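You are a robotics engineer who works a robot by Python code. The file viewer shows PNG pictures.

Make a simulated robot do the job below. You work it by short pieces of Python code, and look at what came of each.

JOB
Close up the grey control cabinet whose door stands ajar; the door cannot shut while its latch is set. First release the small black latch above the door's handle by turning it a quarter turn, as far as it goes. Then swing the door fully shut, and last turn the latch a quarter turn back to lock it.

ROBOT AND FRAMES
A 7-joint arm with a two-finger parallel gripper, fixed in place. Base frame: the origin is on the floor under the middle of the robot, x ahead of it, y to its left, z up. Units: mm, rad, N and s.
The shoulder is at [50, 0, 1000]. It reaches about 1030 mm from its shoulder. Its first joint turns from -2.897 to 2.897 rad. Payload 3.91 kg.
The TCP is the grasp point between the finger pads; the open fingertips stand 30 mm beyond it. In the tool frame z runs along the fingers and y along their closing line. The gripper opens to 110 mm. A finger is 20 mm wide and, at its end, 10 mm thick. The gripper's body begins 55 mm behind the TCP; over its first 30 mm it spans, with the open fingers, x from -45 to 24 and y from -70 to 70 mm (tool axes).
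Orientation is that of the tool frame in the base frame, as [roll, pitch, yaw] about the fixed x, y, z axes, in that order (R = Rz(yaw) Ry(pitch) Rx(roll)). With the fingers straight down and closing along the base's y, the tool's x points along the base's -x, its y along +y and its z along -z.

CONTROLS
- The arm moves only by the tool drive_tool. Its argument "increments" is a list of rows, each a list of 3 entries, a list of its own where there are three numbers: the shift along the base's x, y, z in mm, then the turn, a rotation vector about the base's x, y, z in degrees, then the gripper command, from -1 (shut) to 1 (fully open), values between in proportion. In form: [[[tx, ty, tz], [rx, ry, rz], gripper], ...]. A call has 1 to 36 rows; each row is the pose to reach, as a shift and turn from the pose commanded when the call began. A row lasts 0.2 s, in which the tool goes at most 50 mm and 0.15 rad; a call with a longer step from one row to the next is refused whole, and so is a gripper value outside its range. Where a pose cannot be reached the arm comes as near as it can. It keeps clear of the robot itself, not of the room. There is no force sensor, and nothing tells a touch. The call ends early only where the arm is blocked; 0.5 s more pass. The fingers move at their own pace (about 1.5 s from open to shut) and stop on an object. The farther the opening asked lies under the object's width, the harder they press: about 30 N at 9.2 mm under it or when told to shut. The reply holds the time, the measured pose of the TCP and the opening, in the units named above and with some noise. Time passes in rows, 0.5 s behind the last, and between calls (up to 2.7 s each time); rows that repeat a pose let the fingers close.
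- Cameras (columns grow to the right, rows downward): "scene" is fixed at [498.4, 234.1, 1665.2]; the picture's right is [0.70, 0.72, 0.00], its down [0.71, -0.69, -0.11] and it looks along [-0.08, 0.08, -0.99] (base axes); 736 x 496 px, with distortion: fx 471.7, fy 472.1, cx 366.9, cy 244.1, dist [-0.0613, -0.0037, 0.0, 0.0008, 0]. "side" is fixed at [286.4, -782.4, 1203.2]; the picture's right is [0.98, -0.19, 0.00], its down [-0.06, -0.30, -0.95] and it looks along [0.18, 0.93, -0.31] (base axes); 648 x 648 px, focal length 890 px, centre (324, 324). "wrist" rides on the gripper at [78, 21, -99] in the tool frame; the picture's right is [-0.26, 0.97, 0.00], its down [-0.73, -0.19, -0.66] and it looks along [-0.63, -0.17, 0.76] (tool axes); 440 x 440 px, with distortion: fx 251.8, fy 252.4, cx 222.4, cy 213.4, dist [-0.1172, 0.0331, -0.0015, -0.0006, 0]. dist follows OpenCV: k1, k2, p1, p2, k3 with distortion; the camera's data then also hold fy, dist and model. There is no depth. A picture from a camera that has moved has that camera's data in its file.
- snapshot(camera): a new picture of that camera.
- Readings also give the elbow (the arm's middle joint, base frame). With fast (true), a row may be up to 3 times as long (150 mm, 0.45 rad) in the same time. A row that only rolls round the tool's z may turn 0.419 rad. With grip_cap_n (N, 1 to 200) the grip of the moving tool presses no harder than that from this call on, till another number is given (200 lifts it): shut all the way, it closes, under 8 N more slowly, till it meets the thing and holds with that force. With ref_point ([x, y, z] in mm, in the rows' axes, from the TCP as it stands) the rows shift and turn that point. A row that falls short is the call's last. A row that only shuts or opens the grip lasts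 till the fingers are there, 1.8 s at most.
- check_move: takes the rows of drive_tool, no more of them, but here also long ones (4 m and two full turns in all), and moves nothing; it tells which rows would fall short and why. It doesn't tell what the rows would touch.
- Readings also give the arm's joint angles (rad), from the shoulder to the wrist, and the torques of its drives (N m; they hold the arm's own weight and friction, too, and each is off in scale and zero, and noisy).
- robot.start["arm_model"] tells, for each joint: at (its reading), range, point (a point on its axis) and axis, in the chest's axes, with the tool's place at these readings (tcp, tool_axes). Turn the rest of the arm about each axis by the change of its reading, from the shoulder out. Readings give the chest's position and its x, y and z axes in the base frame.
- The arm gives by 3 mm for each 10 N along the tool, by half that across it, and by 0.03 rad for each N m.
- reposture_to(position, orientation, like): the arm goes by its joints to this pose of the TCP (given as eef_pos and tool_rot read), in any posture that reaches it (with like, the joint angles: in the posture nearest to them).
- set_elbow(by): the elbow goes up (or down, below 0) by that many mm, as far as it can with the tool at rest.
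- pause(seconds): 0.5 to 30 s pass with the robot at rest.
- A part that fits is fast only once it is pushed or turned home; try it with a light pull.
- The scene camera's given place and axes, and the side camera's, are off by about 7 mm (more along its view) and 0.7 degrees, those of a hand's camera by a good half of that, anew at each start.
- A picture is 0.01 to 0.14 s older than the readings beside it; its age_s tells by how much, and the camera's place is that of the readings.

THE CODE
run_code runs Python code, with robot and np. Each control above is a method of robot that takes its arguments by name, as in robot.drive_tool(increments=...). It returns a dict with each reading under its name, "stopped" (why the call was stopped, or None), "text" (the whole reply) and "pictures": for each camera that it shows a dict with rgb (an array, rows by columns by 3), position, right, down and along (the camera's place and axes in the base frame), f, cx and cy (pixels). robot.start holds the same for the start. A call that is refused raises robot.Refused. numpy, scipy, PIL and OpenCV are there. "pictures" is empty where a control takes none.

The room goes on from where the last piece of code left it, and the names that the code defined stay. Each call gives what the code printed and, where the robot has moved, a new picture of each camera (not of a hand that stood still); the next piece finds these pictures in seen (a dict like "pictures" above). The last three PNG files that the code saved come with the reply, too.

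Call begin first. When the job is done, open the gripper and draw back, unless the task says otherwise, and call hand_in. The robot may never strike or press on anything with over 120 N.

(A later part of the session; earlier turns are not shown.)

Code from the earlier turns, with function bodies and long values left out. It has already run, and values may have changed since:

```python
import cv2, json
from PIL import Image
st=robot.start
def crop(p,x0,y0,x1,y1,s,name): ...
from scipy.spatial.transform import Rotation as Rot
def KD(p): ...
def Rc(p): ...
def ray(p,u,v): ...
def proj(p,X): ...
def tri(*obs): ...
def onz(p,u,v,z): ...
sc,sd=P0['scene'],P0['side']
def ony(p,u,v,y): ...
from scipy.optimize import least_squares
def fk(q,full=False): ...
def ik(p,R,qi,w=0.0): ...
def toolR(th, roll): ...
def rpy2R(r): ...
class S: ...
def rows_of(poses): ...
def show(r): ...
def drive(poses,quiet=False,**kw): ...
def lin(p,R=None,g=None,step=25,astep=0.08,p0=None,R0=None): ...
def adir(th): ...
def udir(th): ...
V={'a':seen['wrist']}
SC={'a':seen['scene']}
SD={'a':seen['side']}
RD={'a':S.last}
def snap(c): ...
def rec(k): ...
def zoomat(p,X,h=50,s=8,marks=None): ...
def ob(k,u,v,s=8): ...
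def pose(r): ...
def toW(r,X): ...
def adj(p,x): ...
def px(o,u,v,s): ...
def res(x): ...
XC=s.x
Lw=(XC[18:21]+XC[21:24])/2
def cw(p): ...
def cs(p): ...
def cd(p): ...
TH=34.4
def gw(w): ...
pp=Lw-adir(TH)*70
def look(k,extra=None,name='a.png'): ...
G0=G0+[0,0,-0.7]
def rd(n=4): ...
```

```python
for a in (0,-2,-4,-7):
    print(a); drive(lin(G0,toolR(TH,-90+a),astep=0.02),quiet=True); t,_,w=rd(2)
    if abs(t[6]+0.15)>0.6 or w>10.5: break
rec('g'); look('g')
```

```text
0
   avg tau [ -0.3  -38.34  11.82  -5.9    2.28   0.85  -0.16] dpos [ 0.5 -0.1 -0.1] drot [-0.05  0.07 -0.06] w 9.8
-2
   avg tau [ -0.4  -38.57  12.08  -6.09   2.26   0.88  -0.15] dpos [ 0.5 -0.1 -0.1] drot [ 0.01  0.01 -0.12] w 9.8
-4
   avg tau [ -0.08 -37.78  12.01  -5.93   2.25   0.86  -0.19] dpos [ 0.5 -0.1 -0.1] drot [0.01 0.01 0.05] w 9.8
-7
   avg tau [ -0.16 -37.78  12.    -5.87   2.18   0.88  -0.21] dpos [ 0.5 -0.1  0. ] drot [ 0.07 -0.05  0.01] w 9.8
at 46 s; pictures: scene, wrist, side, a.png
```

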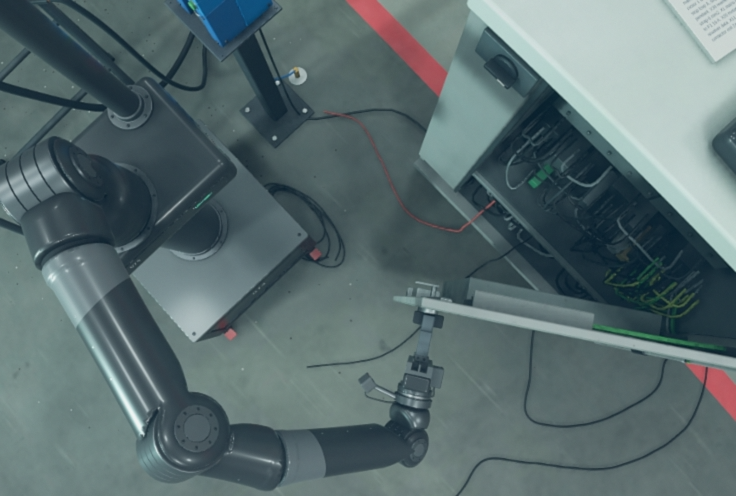

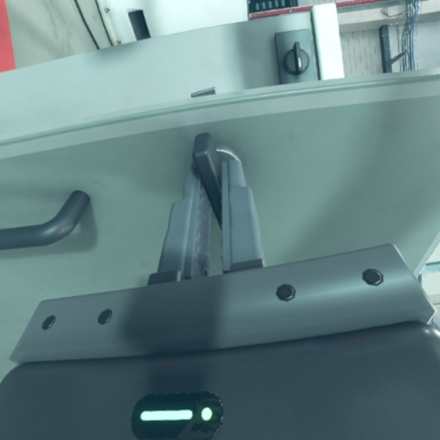

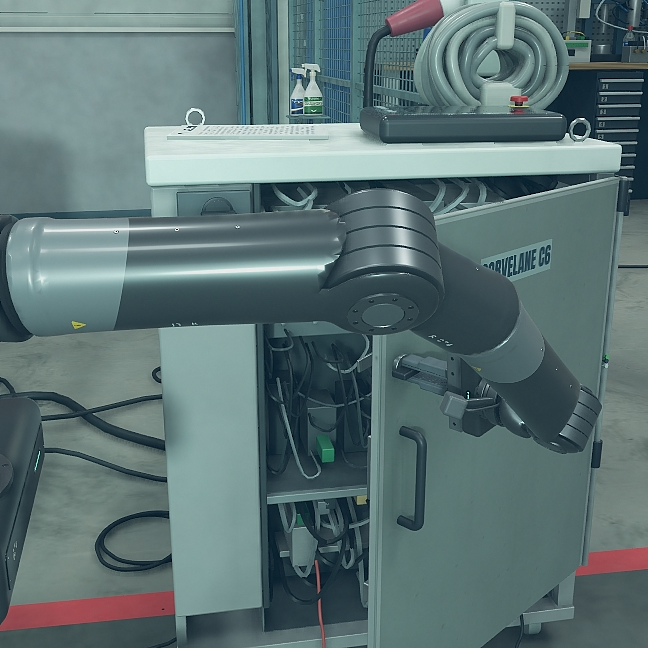

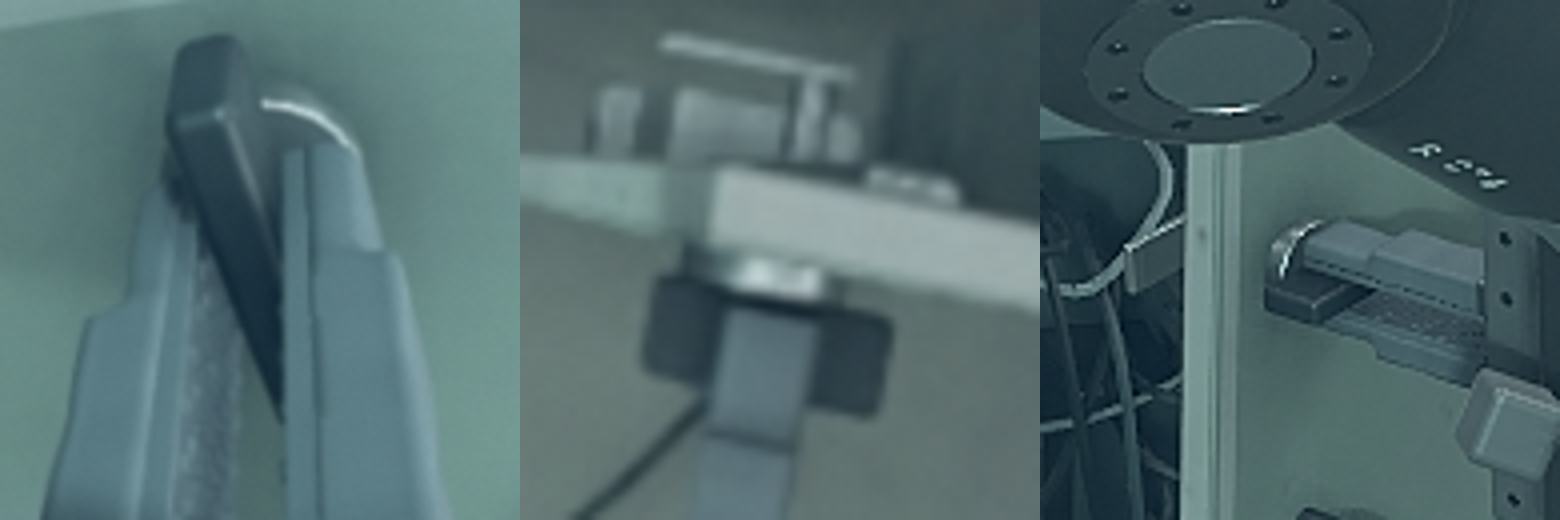

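```python
G0=G0+[0,0,-0.6]
for a in (-25,-45,-65,-80,-85,-88,-90,-91,-92,-93):
    print(a); drive(lin(G0,toolR(TH,-90+a),astep=0.06),quiet=True); t,_,w=rd(2)
    if abs(t[6]+0.15)>0.3 or w>10.3: break
A_end=a
rec('h'); look('h'); show(RD['h'])
```

```text
-25
   avg tau [ -0.35 -34.12   9.68  -4.58   0.55   0.06  -0.2 ] dpos [ 0.5 -0.1  0.7] drot [-0.3   0.06  0.08] w 9.8
-45
   avg tau [ -0.82 -33.9   10.48  -4.31   0.69  -0.07  -0.23] dpos [ 0.4 -0.1  0.9] drot [-0.38  0.05  0.31] w 9.8
-65
   avg tau [ -0.32 -33.47  10.67  -3.28   0.73   0.06  -0.23] dpos [-0.   0.1  1. ] drot [-0.5  -0.17  0.31] w 9.8
-80
   avg tau [ -0.12 -33.44  10.61  -2.52   0.72  -0.06  -0.22] dpos [0.6 0.5 1.3] drot [-0.48 -0.27 -0.05] w 9.8
-85
   avg tau [  0.74 -33.13  10.32  -3.22   0.49  -0.12  -0.23] dpos [0.5 0.4 1.3] drot [-0.3  -0.29  0.25] w 9.8
-88
   avg tau [  0.92 -33.64  11.2   -3.56   0.84  -0.11  -0.24] dpos [0.5 0.4 1.3] drot [-0.43 -0.28  0.09] w 9.8
-90
   avg tau [ -0.78 -33.24  11.56  -3.36   1.08  -0.55  -0.24] dpos [0.3 0.6 1.3] drot [-0.45 -0.3  -0.  ] w 9.8
-91
   avg tau [ -0.14 -33.66  11.88  -4.3    0.86  -0.58  -0.74] dpos [0.4 0.5 1.3] drot [-0.53 -0.29  0.74] w 9.8
t 62.3 pos [618.9, 267.6, 791.0] dpos [0.4 0.5 1.3] drot(tool,deg) [-0.5  -0.36  0.73] w 9.8 stopped None
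   q [0.37, 1.587, 1.037, 1.185, 0.284, 1.433, -2.079] tau [0.24, -33.61, 11.69, -3.52, 0.85, -0.81, -0.74] elbow [452.8, -120.8, 973.0]
at 64 s; pictures: scene, wrist, side, a.png
```

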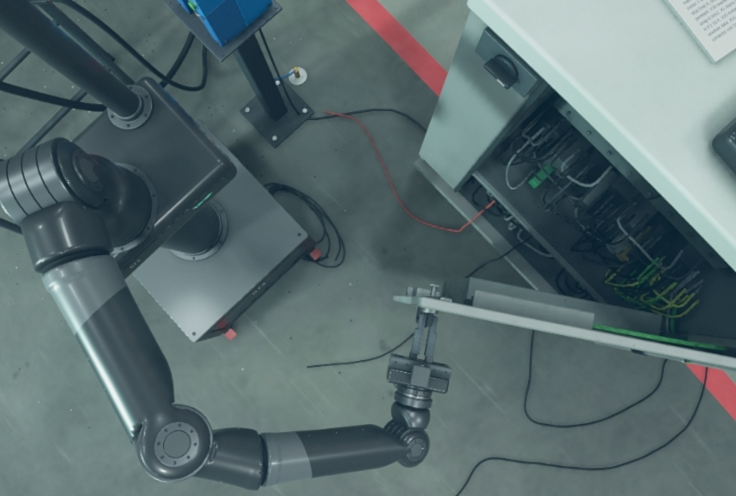

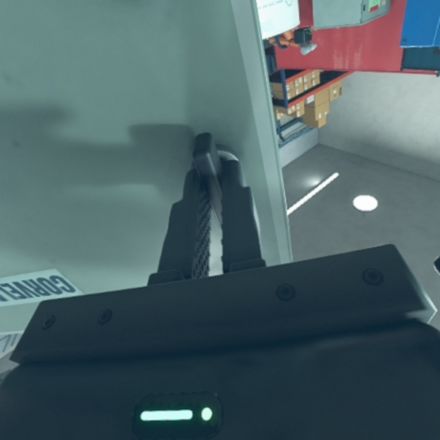

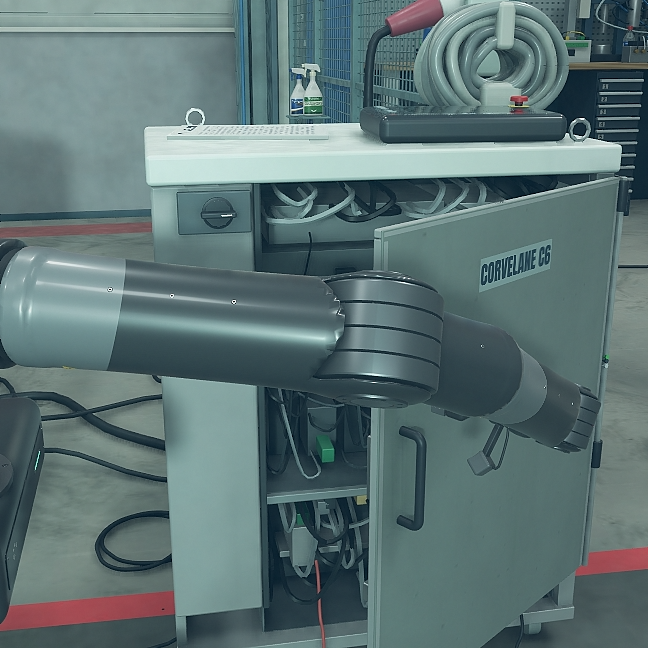

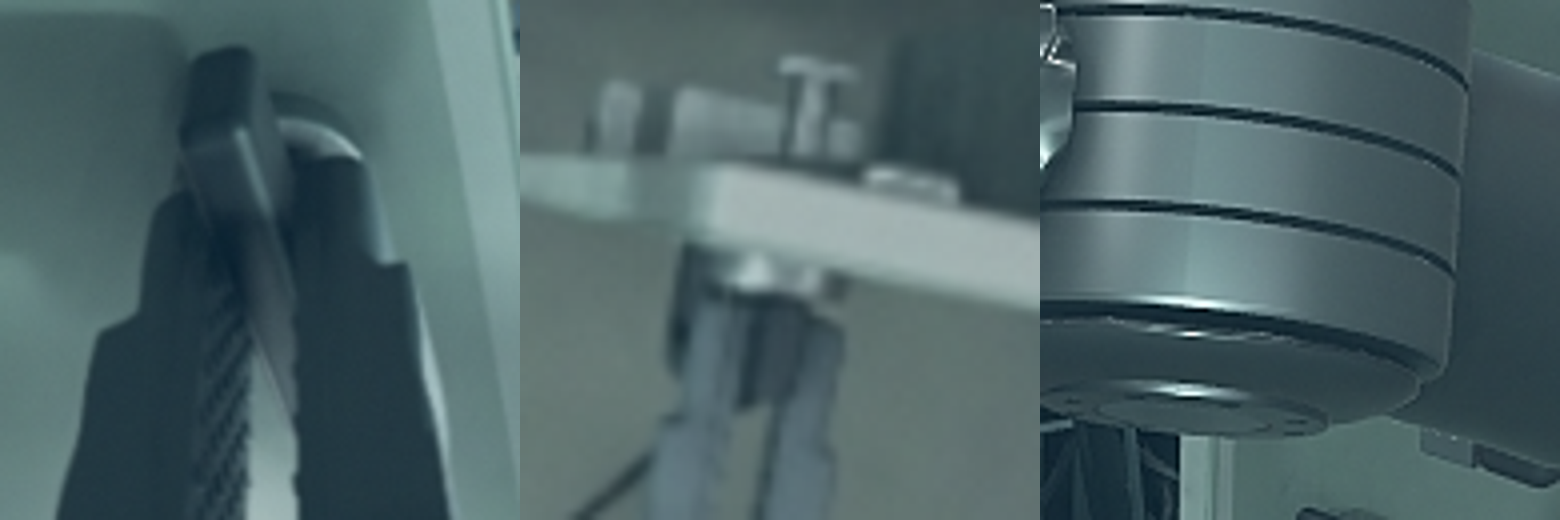

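```python
G0=G0+[0,0,0.6]
drive(lin(G0,toolR(TH,-180.1))); rd(2)
CS,CD=cs(sc),cd(sd)
print('lower hinge',tri((CS,560+465/6-.5,280+432/6-.5),(CD,520+154/2-.5,130+650/2-.5)))
print('mid bolt',tri((CS,560+765/6-.5,280+490/6-.5),(CD,520+172/2-.5,130+460/2-.5)))
print('plate',[tri((CS,368+a/3-.5,b/3-.5),(CD,130+c/4-.5,100+d/4-.5)) for a,b,c,d in [(358,83,188,368),(513,236,481,362),(322,151,195,539),(468,291,485,526)]])
print('cab BL',tri((CS,368+153/3-.5,466/3-.5),(CD,150+103/4-.5,440+704/4-.5)),tri((CS,368+259/3-.5,569/3-.5),(CD,150+447/4-.5,440+665/4-.5)))
X,e=tri((CS,380+335/8-.5,260+375/8-.5),(CD,130+1005/4-.5,100+522/4-.5)); print('door corner',X,e); zt=X[2]
A=np.array([onz(CS,u-.5,v-.5,zt) for u,v in [(380+342/8,260+300/8),(499.9,260+422/8),(560,280+265/6),(560+1055/6,280+463/6)]]); print(A, np.degrees(np.arctan(np.polyfit(A[:,0],A[:,1],1)[0])))
print('roof front top edge',[onz(CS,368+u/3-.5,v/3-.5,zt+3) for u,v in [(310,33),(560,278),(1100,848)]])
for y in (655,665,675): print(y,ony(CD,590+335/10-.5,150+300/10-.5,y),ony(CD,520+154/2-.5,130+650/2-.5,y))
# wrist gravity fit from free-air readings
free=[(r['joint angles'],r['joint torques']) for r in [st,RD['a'],RD['b'],RD['c'],RD['d'],RD['e']]]+[([-0.183,0.894,-0.325,1.328,0.716,1.656,0.782],[0.1,-34.88,-0.61,-9.59,0.74,0.48,-0.18]),([0.241,1.424,0.709,1.192,0.62,1.518,-0.698],[0.03,-36.79,10.33,-5.06,1.38,0.48,-0.19]),([0.26,1.463,0.686,1.045,0.595,1.648,-0.66],[-0.05,-37.25,9.71,-5.7,1.47,0.5,-0.13])]
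def gw_model(x,q):
    p,R,pts,ax=fk(q,True); M=np.cross(R@x[:3],[0,0,1.]); return ax[4:]@M+x[3:6]
s=least_squares(lambda x:np.concatenate([gw_model(x,q)-np.array(t[4:]) for q,t in free]),np.zeros(6)); XG=s.x; print(XG.round(2),s.fun.reshape(-1,3).round(2))
```

```text
t 64.1 pos [618.8, 267.7, 791.0] dpos [0.3 0.6 0.7] drot(tool,deg) [-0.5  -0.29 -0.07] w 9.8 stopped None
   q [0.37, 1.585, 1.037, 1.187, 0.284, 1.433, -2.077] tau [-0.21, -33.75, 11.97, -3.19, 1.06, -0.56, -0.45] elbow [453.6, -120.2, 974.7]
   avg tau [ -0.6  -33.68  11.76  -3.68   0.95  -0.46  -0.38] dpos [0.3 0.7 0.7] drot [-0.45 -0.23  0.01] w 9.8
lower hinge (array([1085.5,  635.8,  452.3]), [2.5, 2.5])
mid bolt (array([1087.2,  639. ,  643.6]), [3.7, 3.7])
plate [(array([323.5, 664.3, 971.5]), [2.6, 2.6]), (array([440. , 661.7, 971.1]), [1.8, 1.8]), (array([322.2, 660.5, 902.9]), [2.1, 2.1]), (array([439.6, 659.5, 904. ]), [1.7, 1.7])]
cab BL (array([282.8, 670.6, 176.7]), [4.4, 4.4]) (array([443.9, 673.3, 175.1]), [3.4, 3.4])
door corner [562.3 280.4 978. ] [2.1, 2.1]
[[555.5 290.3 978. ]
 [649.4 355.6 978. ]
 [722.8 407.3 978. ]
 [948.2 565.4 978. ]] 35.027491845587505
roof front top edge [array([291.4, 660. , 981. ]), array([474.9, 656.4, 981. ]), array([870.3, 644.8, 981. ])]
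655 [1090.9  655.   970.6] [1093.6  655.   441.7]
665 [1096.6  665.   969. ] [1099.2  665.   436.4]
675 [1102.2  675.   967.4] [1104.8  675.   431.1]
[ 0.01 -0.12  1.3   0.28 -0.31 -0.23] [[ 0.22 -0.22 -0.02]
 [ 0.06  0.04  0.11]
 [-0.02 -0.03  0.05]
 [-0.12 -0.02 -0.08]
 [ 0.17  0.08 -0.  ]
 [ 0.04  0.02  0.01]
 [-0.09  0.09  0.03]
 [-0.1   0.05 -0.03]
 [-0.16 -0.01 -0.09]]
at 65 s; pictures: scene, wrist, side
```

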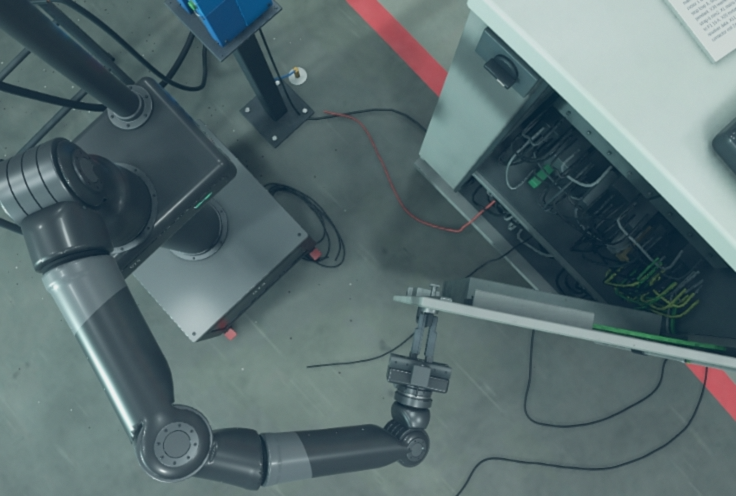

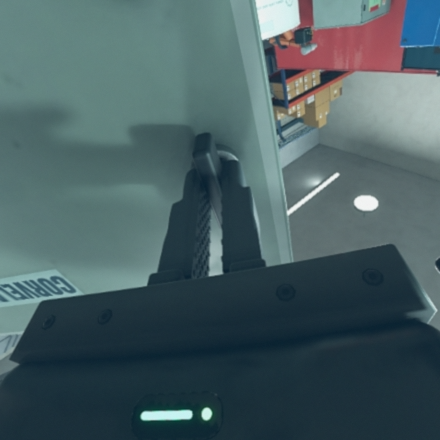

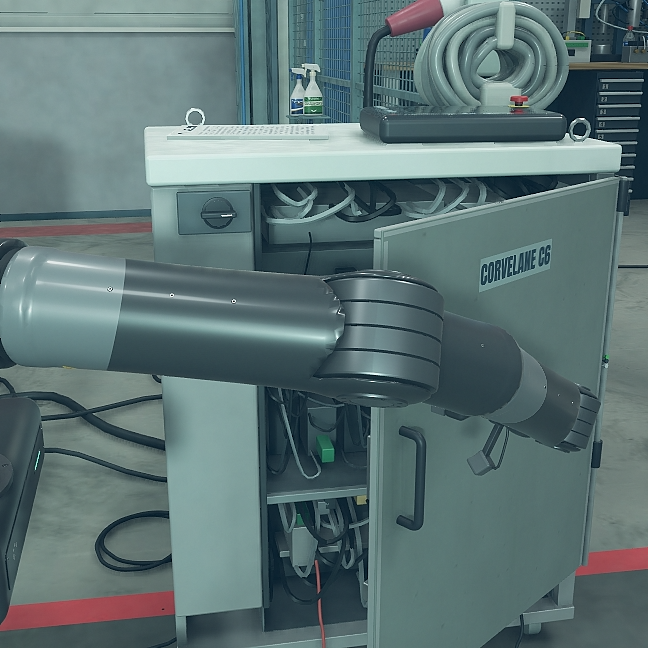

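```python
H=np.array([1086,640,0.])
def force(n=2):
    T=[];P=[];W=[];Q=[];J=[]
    for i in range(n):
        r=robot.pause(seconds=0.5); T.append(r['joint torques']);P.append(r['eef_pos']);W.append(r['grip_width']);J.append(r['joint angles']);Q.append(Rot.from_matrix(S.R.T@rpy2R(r['tool_rot'])).as_rotvec())
    T=np.mean(T,0);P=np.mean(P,0);q=np.mean(J,0)
    p,R,pts,ax=fk(q,True); a=R[:,2]; u=np.cross(a,[0,0,1.]); u/=np.linalg.norm(u)
    rr=(p+a*20-pts[5])/1000
    A=-ax[4:]@np.c_[np.cross(rr,u),np.cross(rr,[0,0,1.]),a]
    f=np.linalg.solve(A,T[4:]-gw_model(XG,q)); d=P-S.p
    print('  Fu %.1f Fz %.1f Ma %.2f | d u,a,z %.1f %.1f %.1f | drot'%(*f,d@u,d@a,d[2]),np.degrees(np.mean(Q,0)).round(2),'w %.1f'%np.mean(W),'P',P.round(1),'tau',T.round(1))
    S.q=q; S.T=T; S.P=P; S.W=np.mean(W); S.d=np.array([d@u,d@a,d[2]])
    return f
LOG=[]
def swing(dth,n=None,roll=-180.1):
    global TH
    n=n or int(np.ceil(abs(dth)/0.75)); ps=[]
    for k in range(1,n+1):
        Rz=Rot.from_euler('z',-dth*k/n,degrees=True).as_matrix()
        ps.append((H+Rz@(S.p-H),toolR(TH-dth*k/n,roll),S.g))
    TH-=dth; return drive(ps,quiet=True)
def relieve(f):
    c=np.clip(f[:2]*0.12,-1.5,1.5)
    S_p=S.p+udir(TH)*c[0]+[0,0,c[1]]
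    drive(lin(S_p),quiet=True)
f=force()
for d in (2,3,3,4):
    r=swing(d); print('TH',TH); f=force(); LOG.append((TH,S.P.copy(),f,S.q.copy(),S.T.copy()))
    if r['stopped'] or abs(f[0])>20 or S.d[1]<-4: break
    if max(abs(f[:2]))>3: relieve(f)
rec('i'); look('i')
```

```text
Fu 0.3 Fz 0.4 Ma -0.08 | d u,a,z 0.6 0.1 0.7 | drot [-0.5  -0.25  0.09] w 9.8 P [619.  267.6 791. ] tau [  0.9 -34.4  11.9  -3.    1.3   0.3  -0.3]
TH 32.4
  Fu -3.2 Fz 0.8 Ma -0.16 | d u,a,z 0.6 -0.7 0.0 | drot [-0.61 -0.16  0.11] w 9.8 P [606.7 283.4 790.3] tau [ -0.5 -33.6  12.8  -3.7   1.6  -0.4  -0.2]
TH 29.4
  Fu 0.2 Fz 0.9 Ma -0.17 | d u,a,z 1.4 0.6 -0.7 | drot [-0.35 -0.13  0.09] w 9.8 P [588.3 310.2 789.7] tau [  1.4 -32.5  12.5  -2.3   1.2   0.3  -0.2]
TH 26.4
  Fu -1.0 Fz 0.9 Ma -0.18 | d u,a,z -0.1 -0.6 0.8 | drot [-0.57 -0.25  0.1 ] w 9.8 P [571.  335.  791.2] tau [  0.8 -31.8  13.1  -2.1   1.2   0.1  -0.2]
TH 22.4
  Fu 1.0 Fz 1.4 Ma -0.17 | d u,a,z -0.2 0.5 -0.4 | drot [-0.53 -0.1   0.1 ] w 9.8 P [550.5 372.7 790. ] tau [  0.6 -30.1  13.1   0.4   0.8   0.4  -0.2]
at 76 s; pictures: scene, wrist, side, a.png
```

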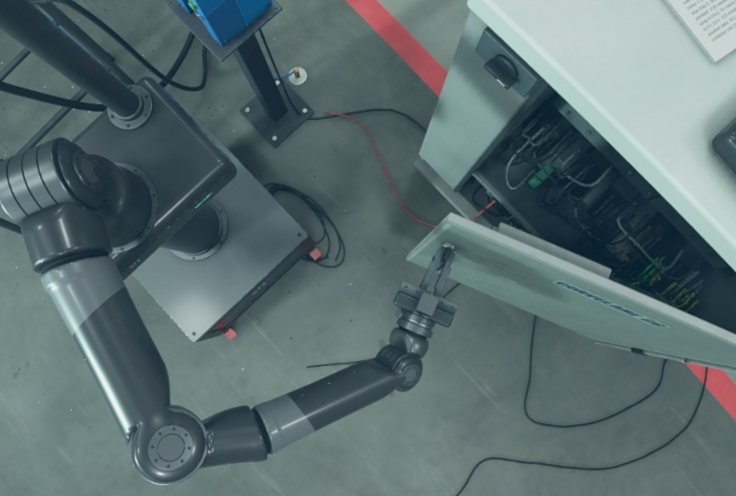

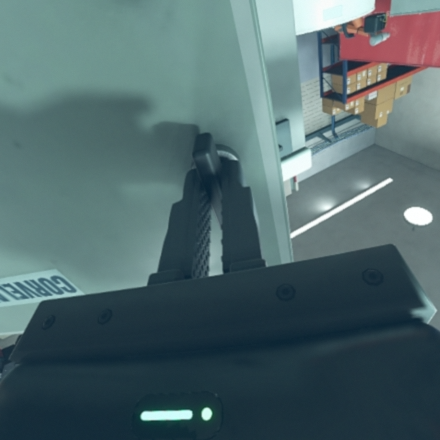

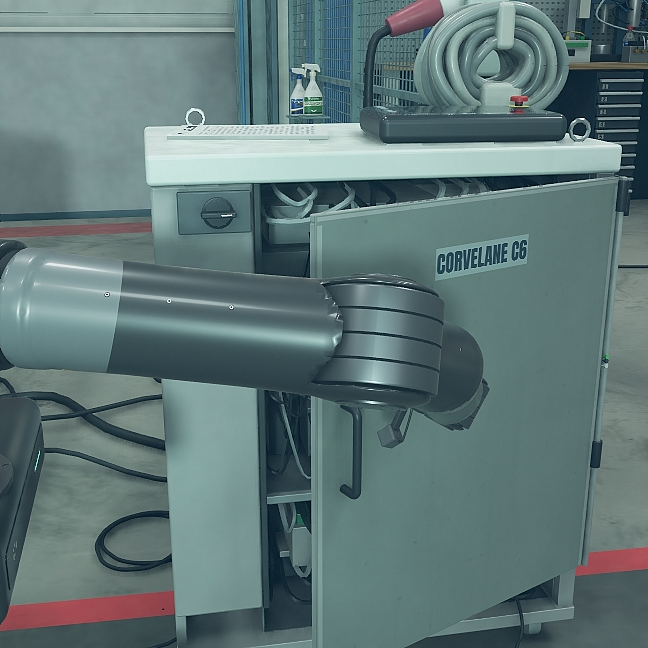

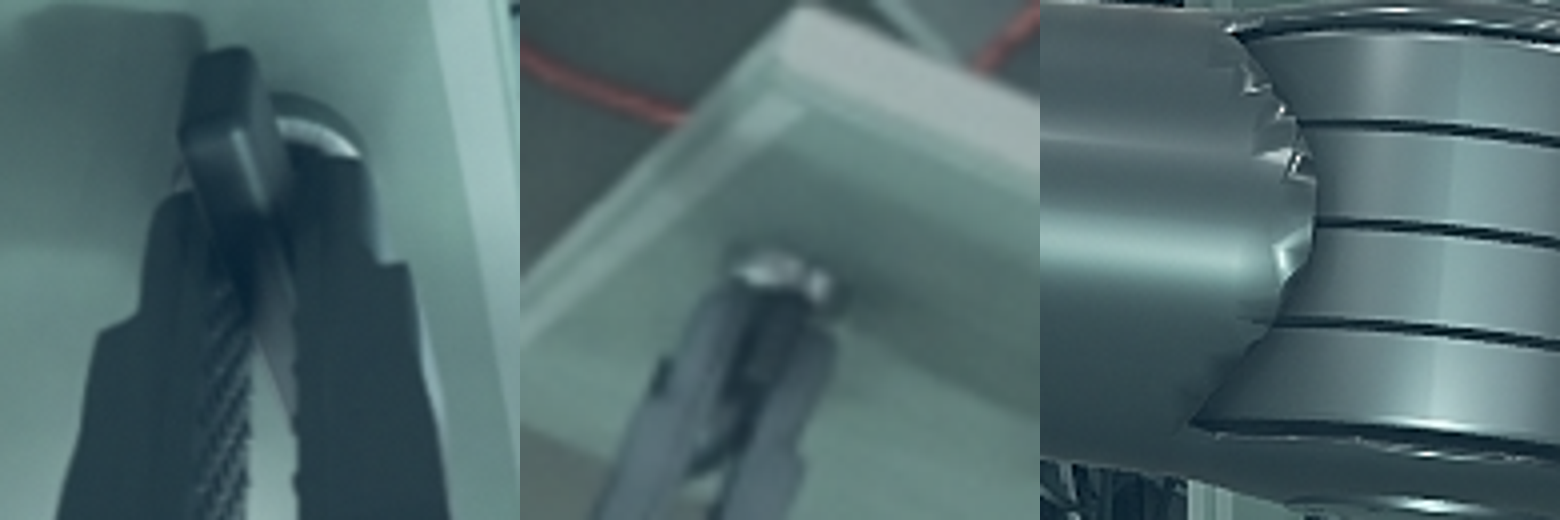

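```python
for d in (4,4,4,3,2,1.4):
    r=swing(d); print('TH',TH); f=force(); LOG.append((TH,S.P.copy(),f,S.q.copy(),S.T.copy()))
    if r['stopped'] or abs(f[0])>20 or S.d[1]<-3: break
    if max(abs(f[:2]))>3: relieve(f)
rec('j'); look('j')
crop(SC['j'],400,0,736,400,3,'b.png')
```

```text
TH 18.4
  Fu -0.8 Fz 1.5 Ma -0.17 | d u,a,z 0.3 -0.8 0.9 | drot [-0.63 -0.13  0.1 ] w 9.8 P [534.  409.6 791.3] tau [  0.4 -29.7  13.6   0.3   0.9   0.1  -0.2]
TH 14.399999999999999
  Fu -3.3 Fz 2.4 Ma -0.12 | d u,a,z -0.5 1.1 0.1 | drot [-0.79 -0.25  0.09] w 9.8 P [518.  450.3 790.5] tau [  1.  -28.8  13.8  -1.4   0.9  -0.4  -0.2]
TH 10.399999999999999
  Fu -4.5 Fz -0.0 Ma -0.21 | d u,a,z 0.1 0.9 -0.2 | drot [-0.73 -0.1   0.12] w 9.8 P [506.4 490.2 790.5] tau [  2.9 -29.9  15.6  -1.2   1.1  -0.2  -0.1]
TH 7.399999999999999
  Fu -3.1 Fz 1.4 Ma -0.16 | d u,a,z -0.2 -0.7 0.0 | drot [-0.69 -0.02  0.1 ] w 9.8 P [498.8 519.1 790.7] tau [  2.3 -28.4  15.3  -0.1   0.7  -0.1  -0.2]
TH 5.399999999999999
  Fu -1.8 Fz 1.6 Ma -0.16 | d u,a,z 1.1 0.4 -1.3 | drot [-0.83 -0.1   0.13] w 9.8 P [495.7 540.8 789.5] tau [  2.6 -28.2  15.6   1.3   0.6   0.1  -0.2]
TH 3.9999999999999987
  Fu -2.3 Fz 2.1 Ma -0.16 | d u,a,z 1.0 0.8 -0.4 | drot [-0.8  -0.1   0.11] w 9.8 P [493.3 555.7 790.4] tau [  3.5 -28.5  15.2   1.    0.5  -0.   -0.2]
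at 91 s; pictures: scene, wrist, side, a.png, b.png
```

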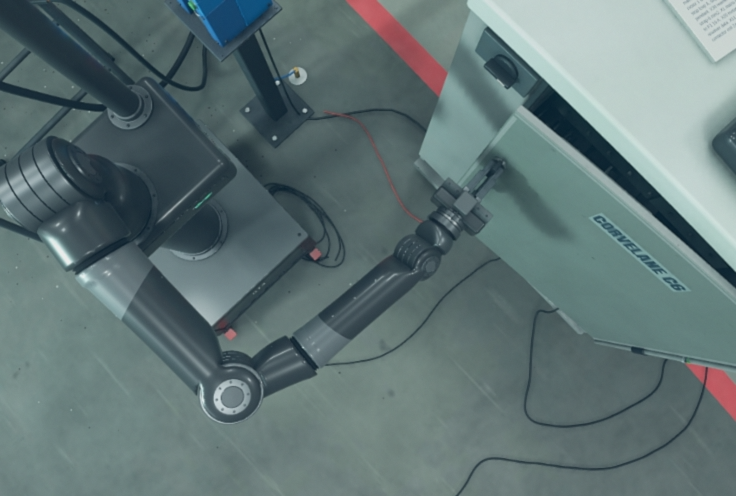

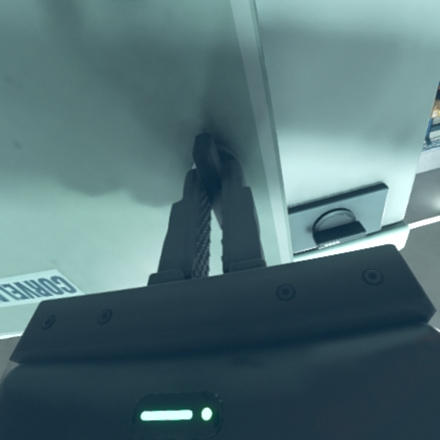

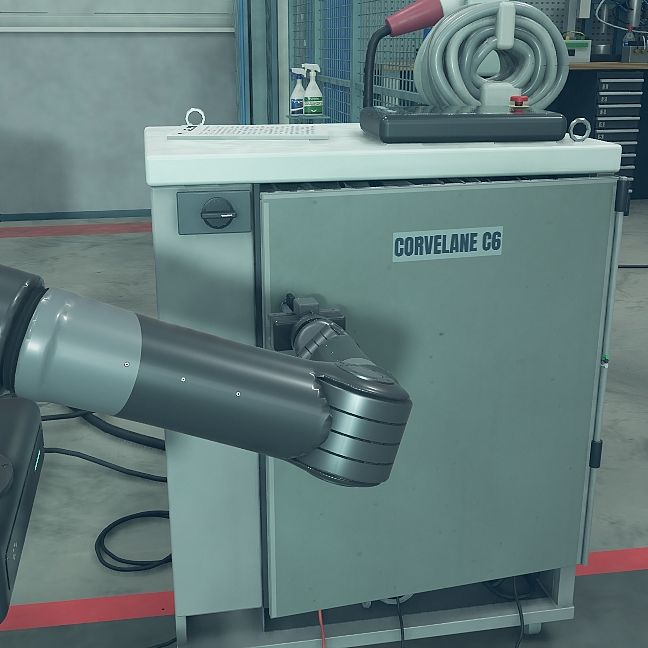

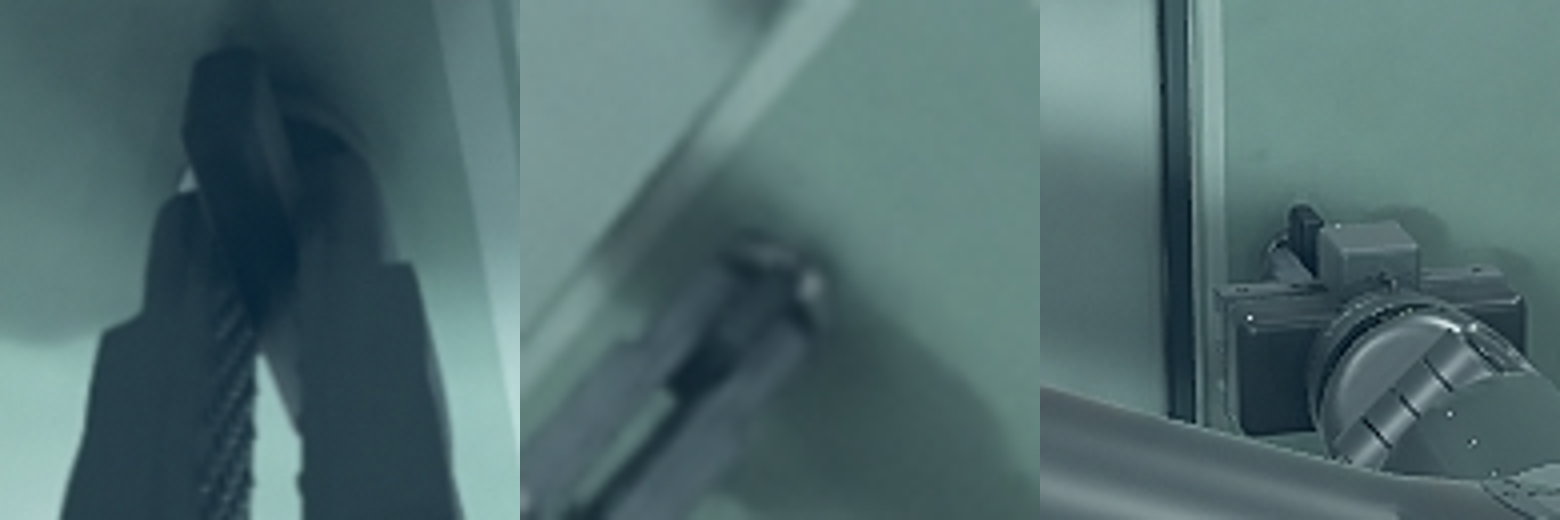

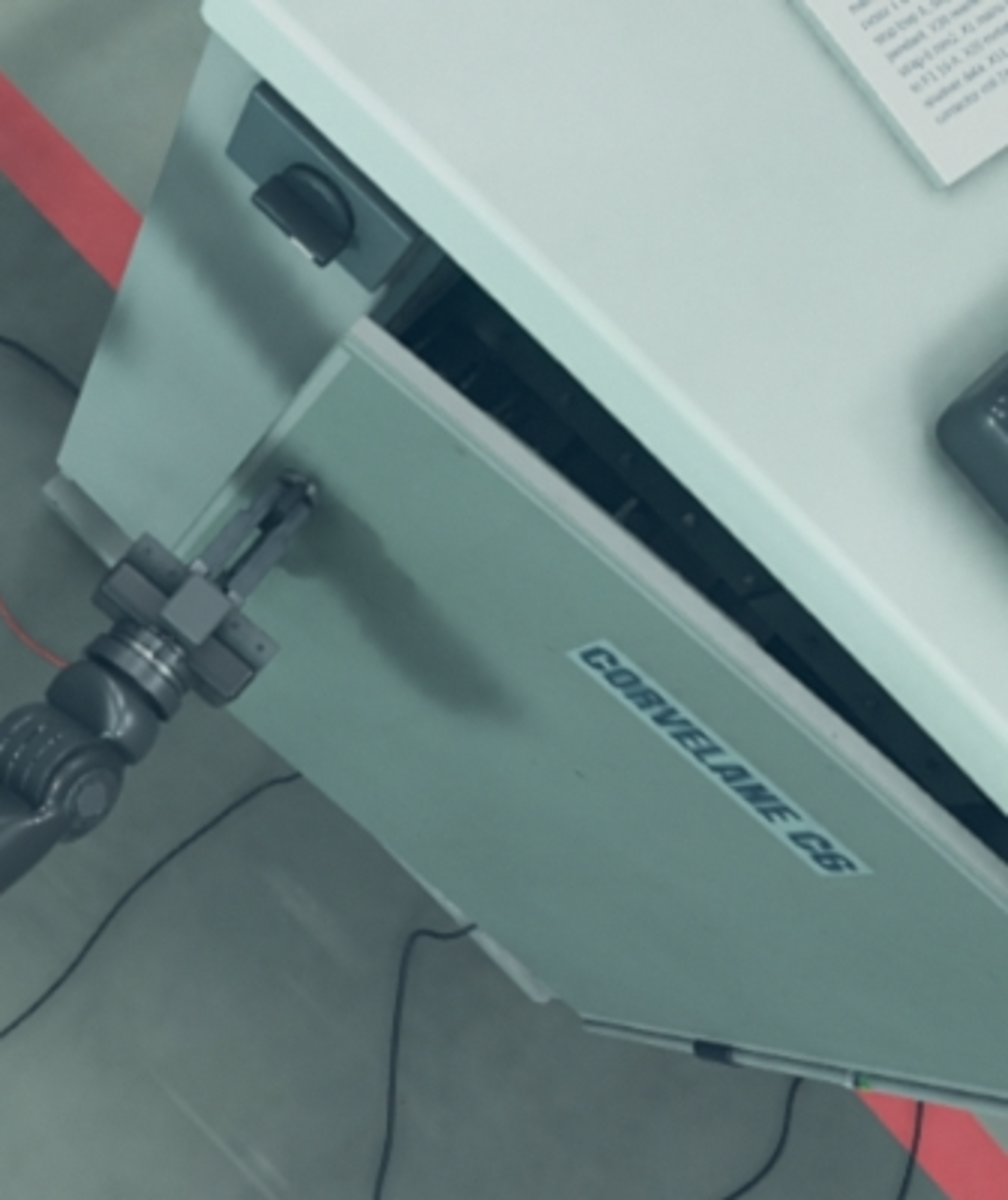

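```python
for d in (1.5,1.5,0.7,0.5,0.4,0.3,0.3,0.3,0.3,0.3):
    r=swing(d,n=max(2,int(d/0.4))); print('TH %.2f'%TH); f=force(); LOG.append((TH,S.P.copy(),f,S.q.copy(),S.T.copy()))
    if r['stopped'] or abs(f[0])>15 or S.d[1]<-2.2 or abs(S.T[0]-2.8)>4: break
    if max(abs(f[:2]))>3: relieve(f)
rec('k'); look('k')
crop(SC['k'],400,0,736,400,3,'b.png')
```

```text
TH 2.50
  Fu -1.1 Fz 4.5 Ma -0.17 | d u,a,z -0.2 0.2 0.2 | drot [-0.81 -0.1   0.14] w 9.8 P [490.2 570.6 791. ] tau [  3.  -28.1  15.7   1.5   0.4  -0.3  -0.2]
TH 1.00
  Fu 1.3 Fz 3.7 Ma -0.14 | d u,a,z -0.3 0.1 -0.2 | drot [-0.88  0.02  0.1 ] w 9.8 P [488.3 586.1 791.2] tau [  4.2 -29.1  16.5   2.9   0.3   0.2  -0.2]
TH 0.30
  Fu 2.7 Fz 5.5 Ma -0.19 | d u,a,z -1.0 1.8 -1.3 | drot [-0.77 -0.02  0.1 ] w 9.8 P [487.1 595.1 790.5] tau [  6.  -30.2  17.2   2.3   0.3   0.1  -0.2]
TH -0.20
  Fu 3.2 Fz 5.4 Ma -0.17 | d u,a,z -1.2 2.6 -1.7 | drot [-0.8   0.07  0.13] w 9.8 P [486.9 601.1 790.8] tau [  7.7 -30.8  18.5   1.8   0.3   0.2  -0.2]
at 100 s; pictures: scene, wrist, side, a.png, b.png
```

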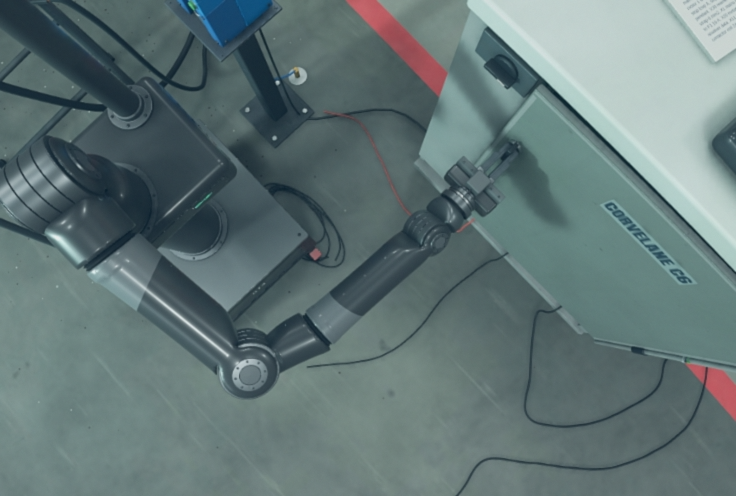

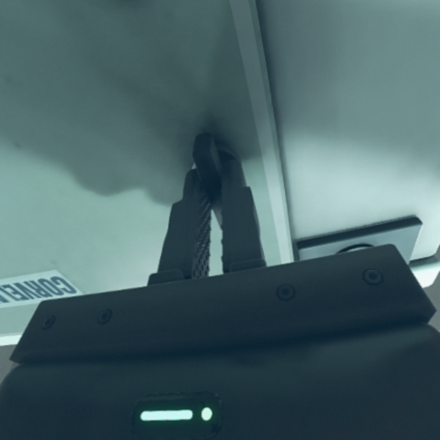

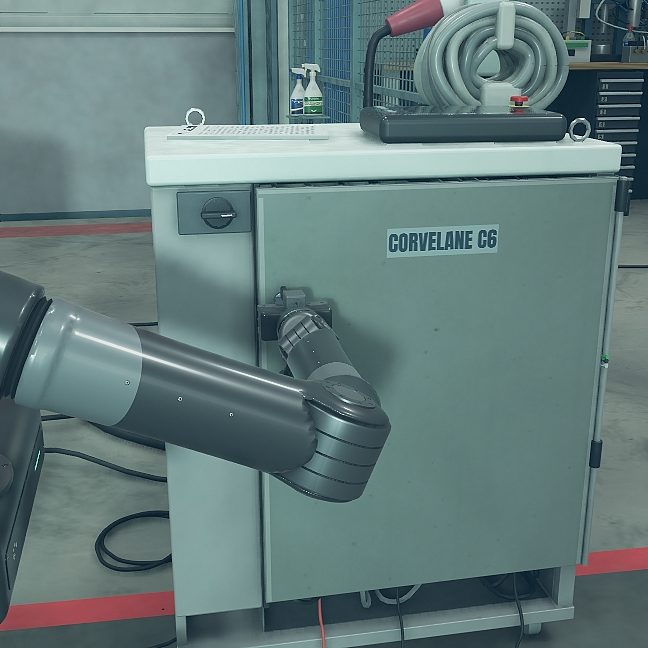

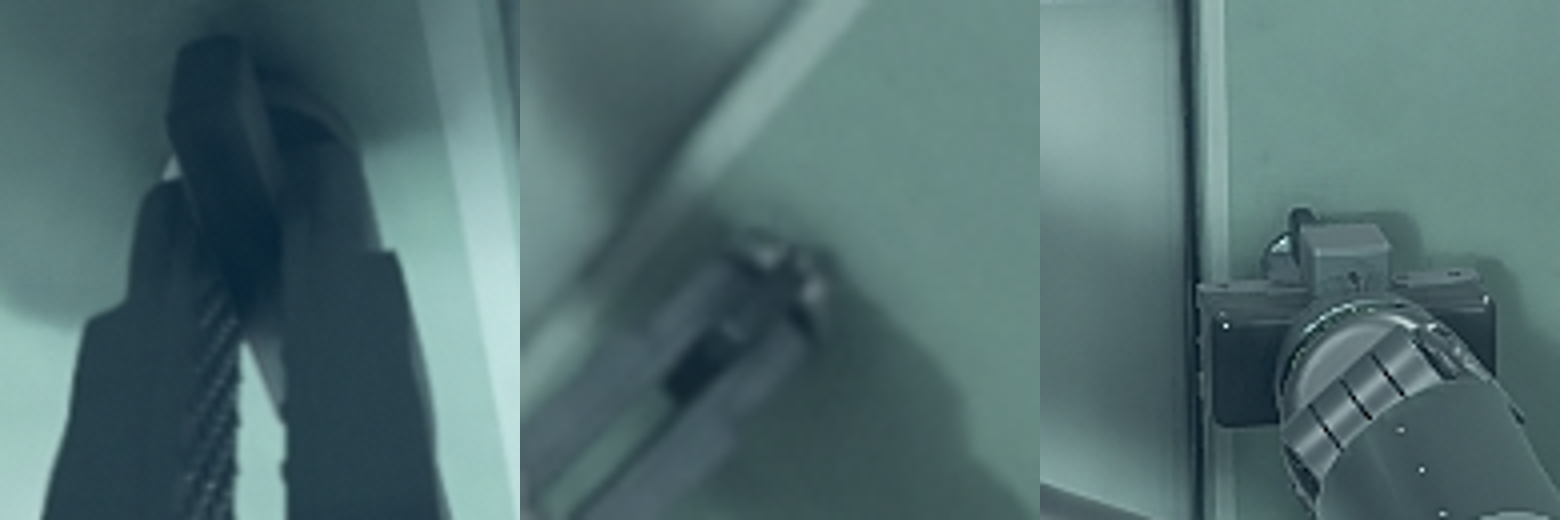

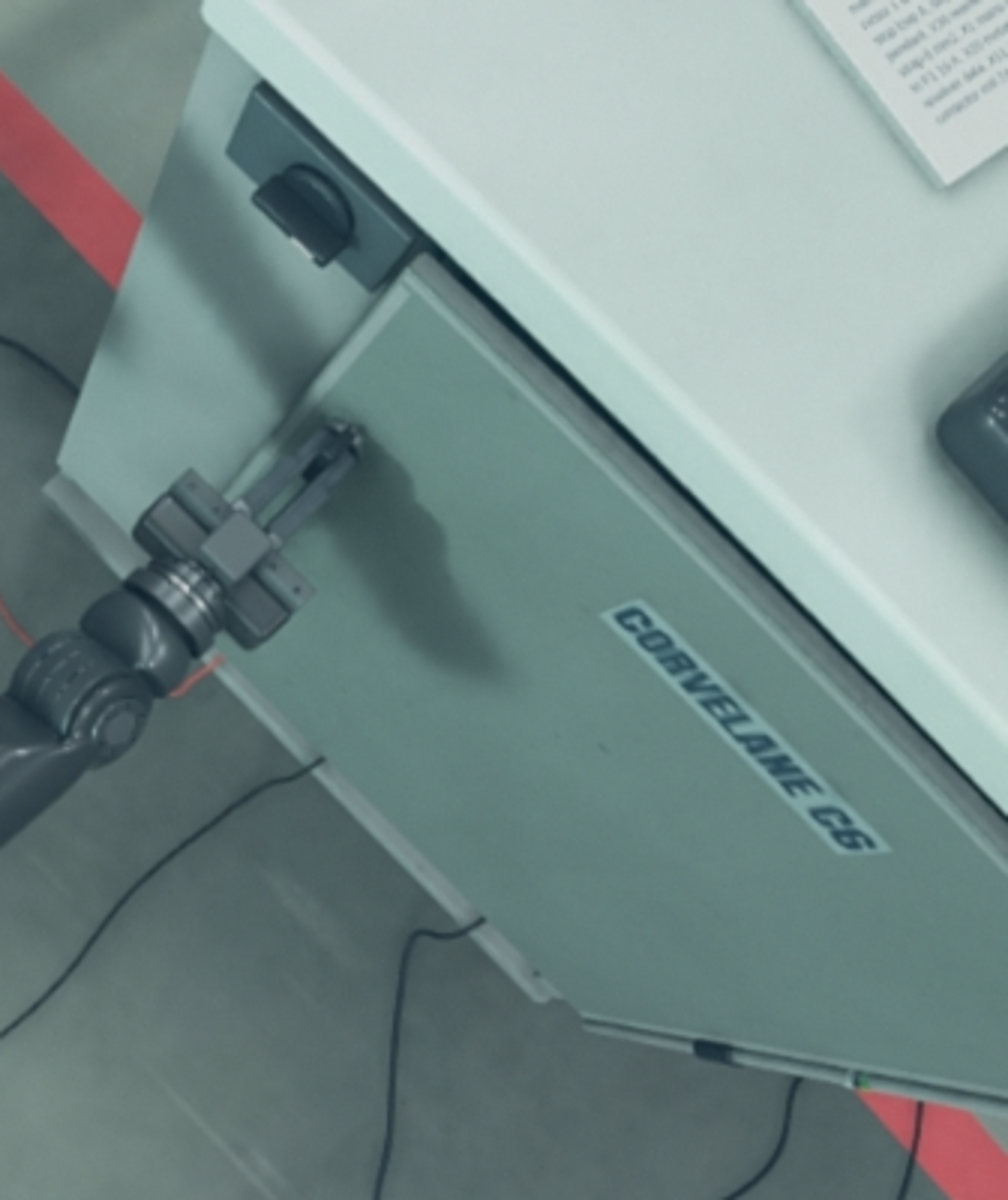

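```python
for d in [0.3]*9:
    r=swing(d,n=2); print('TH %.2f'%TH); f=force(); LOG.append((TH,S.P.copy(),f,S.q.copy(),S.T.copy()))
    if r['stopped'] or abs(f[0])>15 or S.d[1]<-1.8 or S.T[0]<-1.5: break
    if max(abs(f[:2]))>4: relieve(f)
rec('l'); look('l')
crop(SC['l'],400,0,736,400,3,'b.png')
```

```text
TH -0.50
  Fu 3.9 Fz 5.7 Ma -0.12 | d u,a,z -0.6 2.8 -1.2 | drot [-0.72  0.17  0.23] w 9.8 P [487.3 604.4 791.3] tau [  7.9 -30.9  19.1   2.1   0.2   0.3  -0.2]
TH -0.80
  Fu 5.4 Fz 7.1 Ma -0.18 | d u,a,z -1.8 1.5 -2.9 | drot [-0.84  0.22  0.08] w 9.8 P [486.4 606.2 790.3] tau [  6.8 -32.   18.7   2.1   0.3   0.2  -0.2]
TH -1.10
  Fu 6.4 Fz 7.5 Ma -0.04 | d u,a,z -3.0 0.1 -2.9 | drot [-1.09  0.32  0.17] w 9.8 P [485.7 608.  791.1] tau [  5.9 -31.6  21.5   1.9   0.1   0.3  -0.3]
TH -1.40
  Fu 1.7 Fz 3.7 Ma 0.00 | d u,a,z -3.6 -2.9 -3.7 | drot [-1.1   0.59  0.08] w 9.8 P [485.7 608.  791.2] tau [  2.6 -33.6  23.4   1.    0.2   0.3  -0.4]
at 109 s; pictures: scene, wrist, side, a.png, b.png
```

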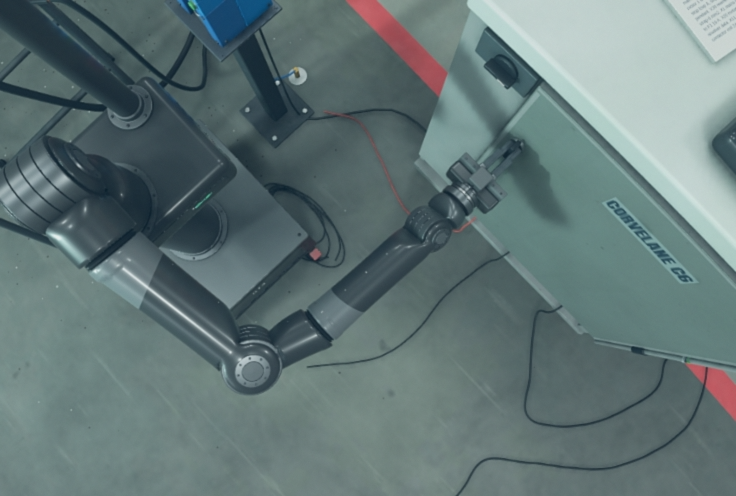

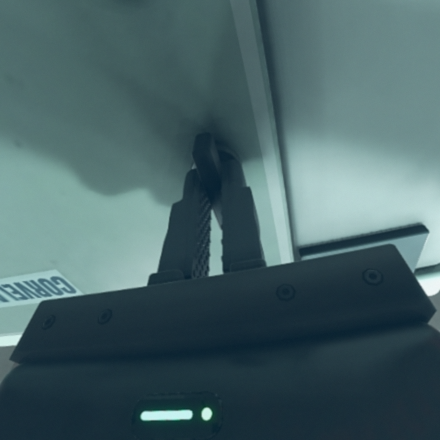

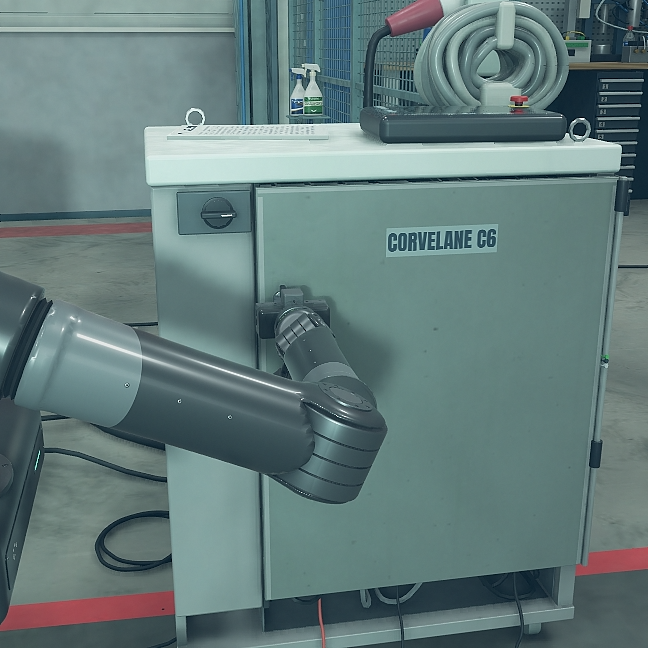

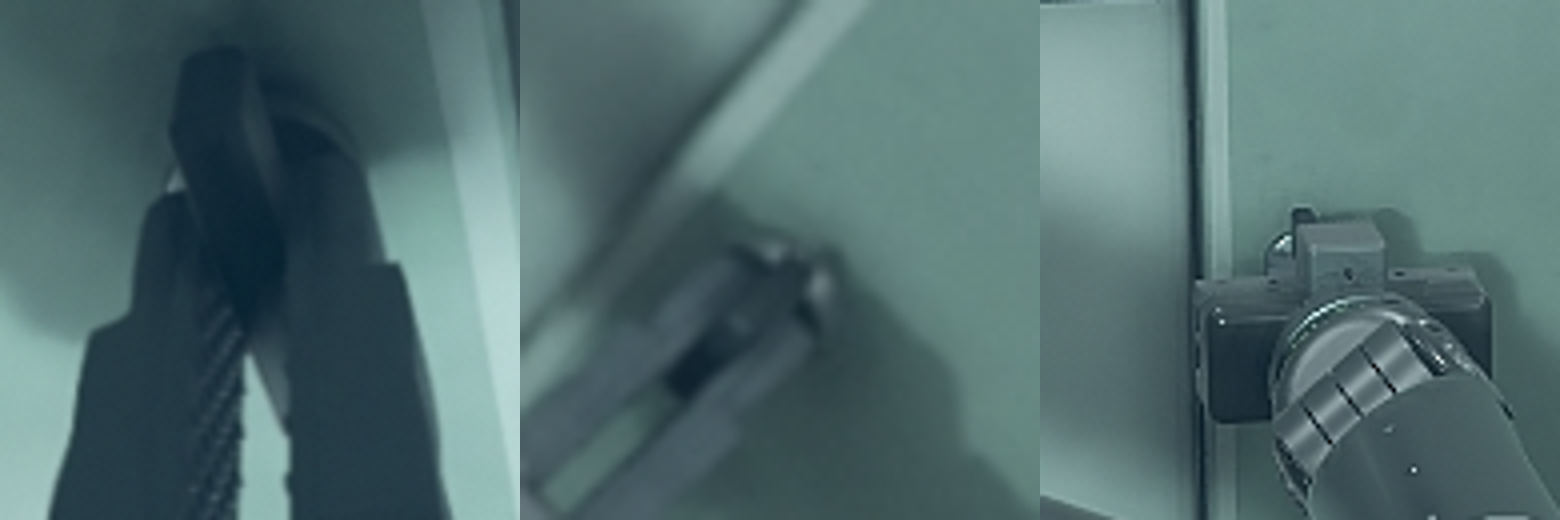

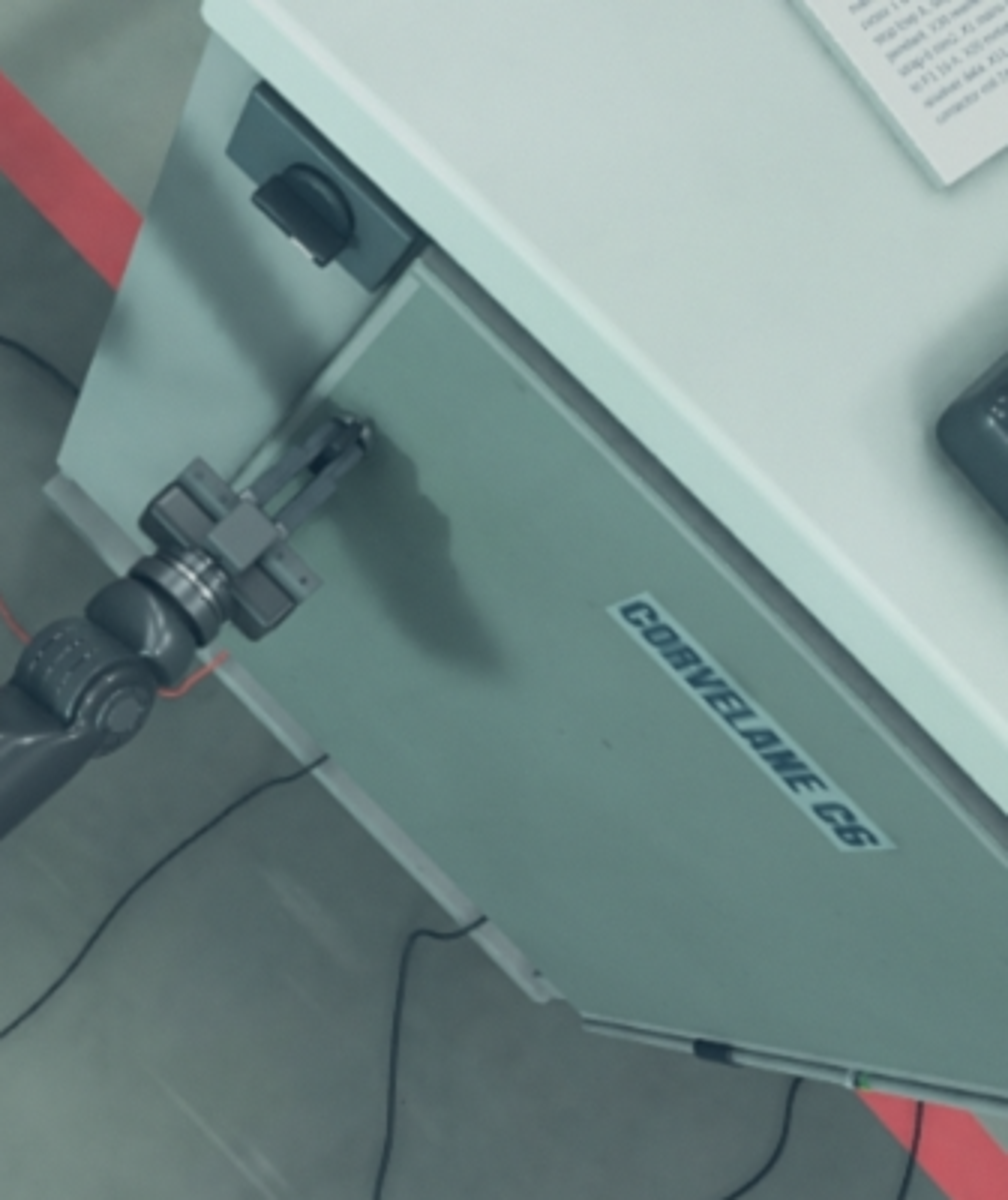

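```python
print(S.p,S.q.round(2))
TH=-1.1
drive(lin([486.2,610.5,790.6],toolR(TH,-180.1),step=2),quiet=True); force(3)
for y in (612.5,614):
    drive(lin([486.2,y,790.6],step=1),quiet=True); force(2)
drive(lin([486.2,611,790.6],step=1),quiet=True); force(2)
rec('m'); look('m')
```

```text
[489.26550874 610.98288248 794.90934136] [ 0.09  1.99  1.51  1.6   0.45  0.05 -2.44]
  Fu 9.1 Fz 12.9 Ma -0.17 | d u,a,z -0.5 -2.3 0.4 | drot [-0.83  0.04  0.08] w 9.8 P [485.7 608.2 791. ] tau [ -1.3 -28.1  15.2   2.5   0.2  -0.2  -0.2]
  Fu 7.2 Fz 11.9 Ma -0.12 | d u,a,z -0.5 -4.3 0.4 | drot [-0.83 -0.07  0.09] w 9.8 P [485.7 608.2 791. ] tau [ -3.  -28.3  15.6   2.4   0.2  -0.3  -0.2]
  Fu 4.7 Fz 10.3 Ma -0.17 | d u,a,z -0.5 -5.8 0.3 | drot [-0.82 -0.27  0.08] w 9.8 P [485.7 608.2 790.9] tau [ -4.9 -28.4  15.8   2.2   0.2  -0.4  -0.2]
  Fu 8.5 Fz 12.6 Ma -0.14 | d u,a,z -0.5 -2.8 0.3 | drot [-0.82 -0.25  0.09] w 9.8 P [485.7 608.2 790.9] tau [ -1.3 -27.8  15.5   2.7   0.2  -0.2  -0.2]
at 116 s; pictures: scene, wrist, side, a.png
```

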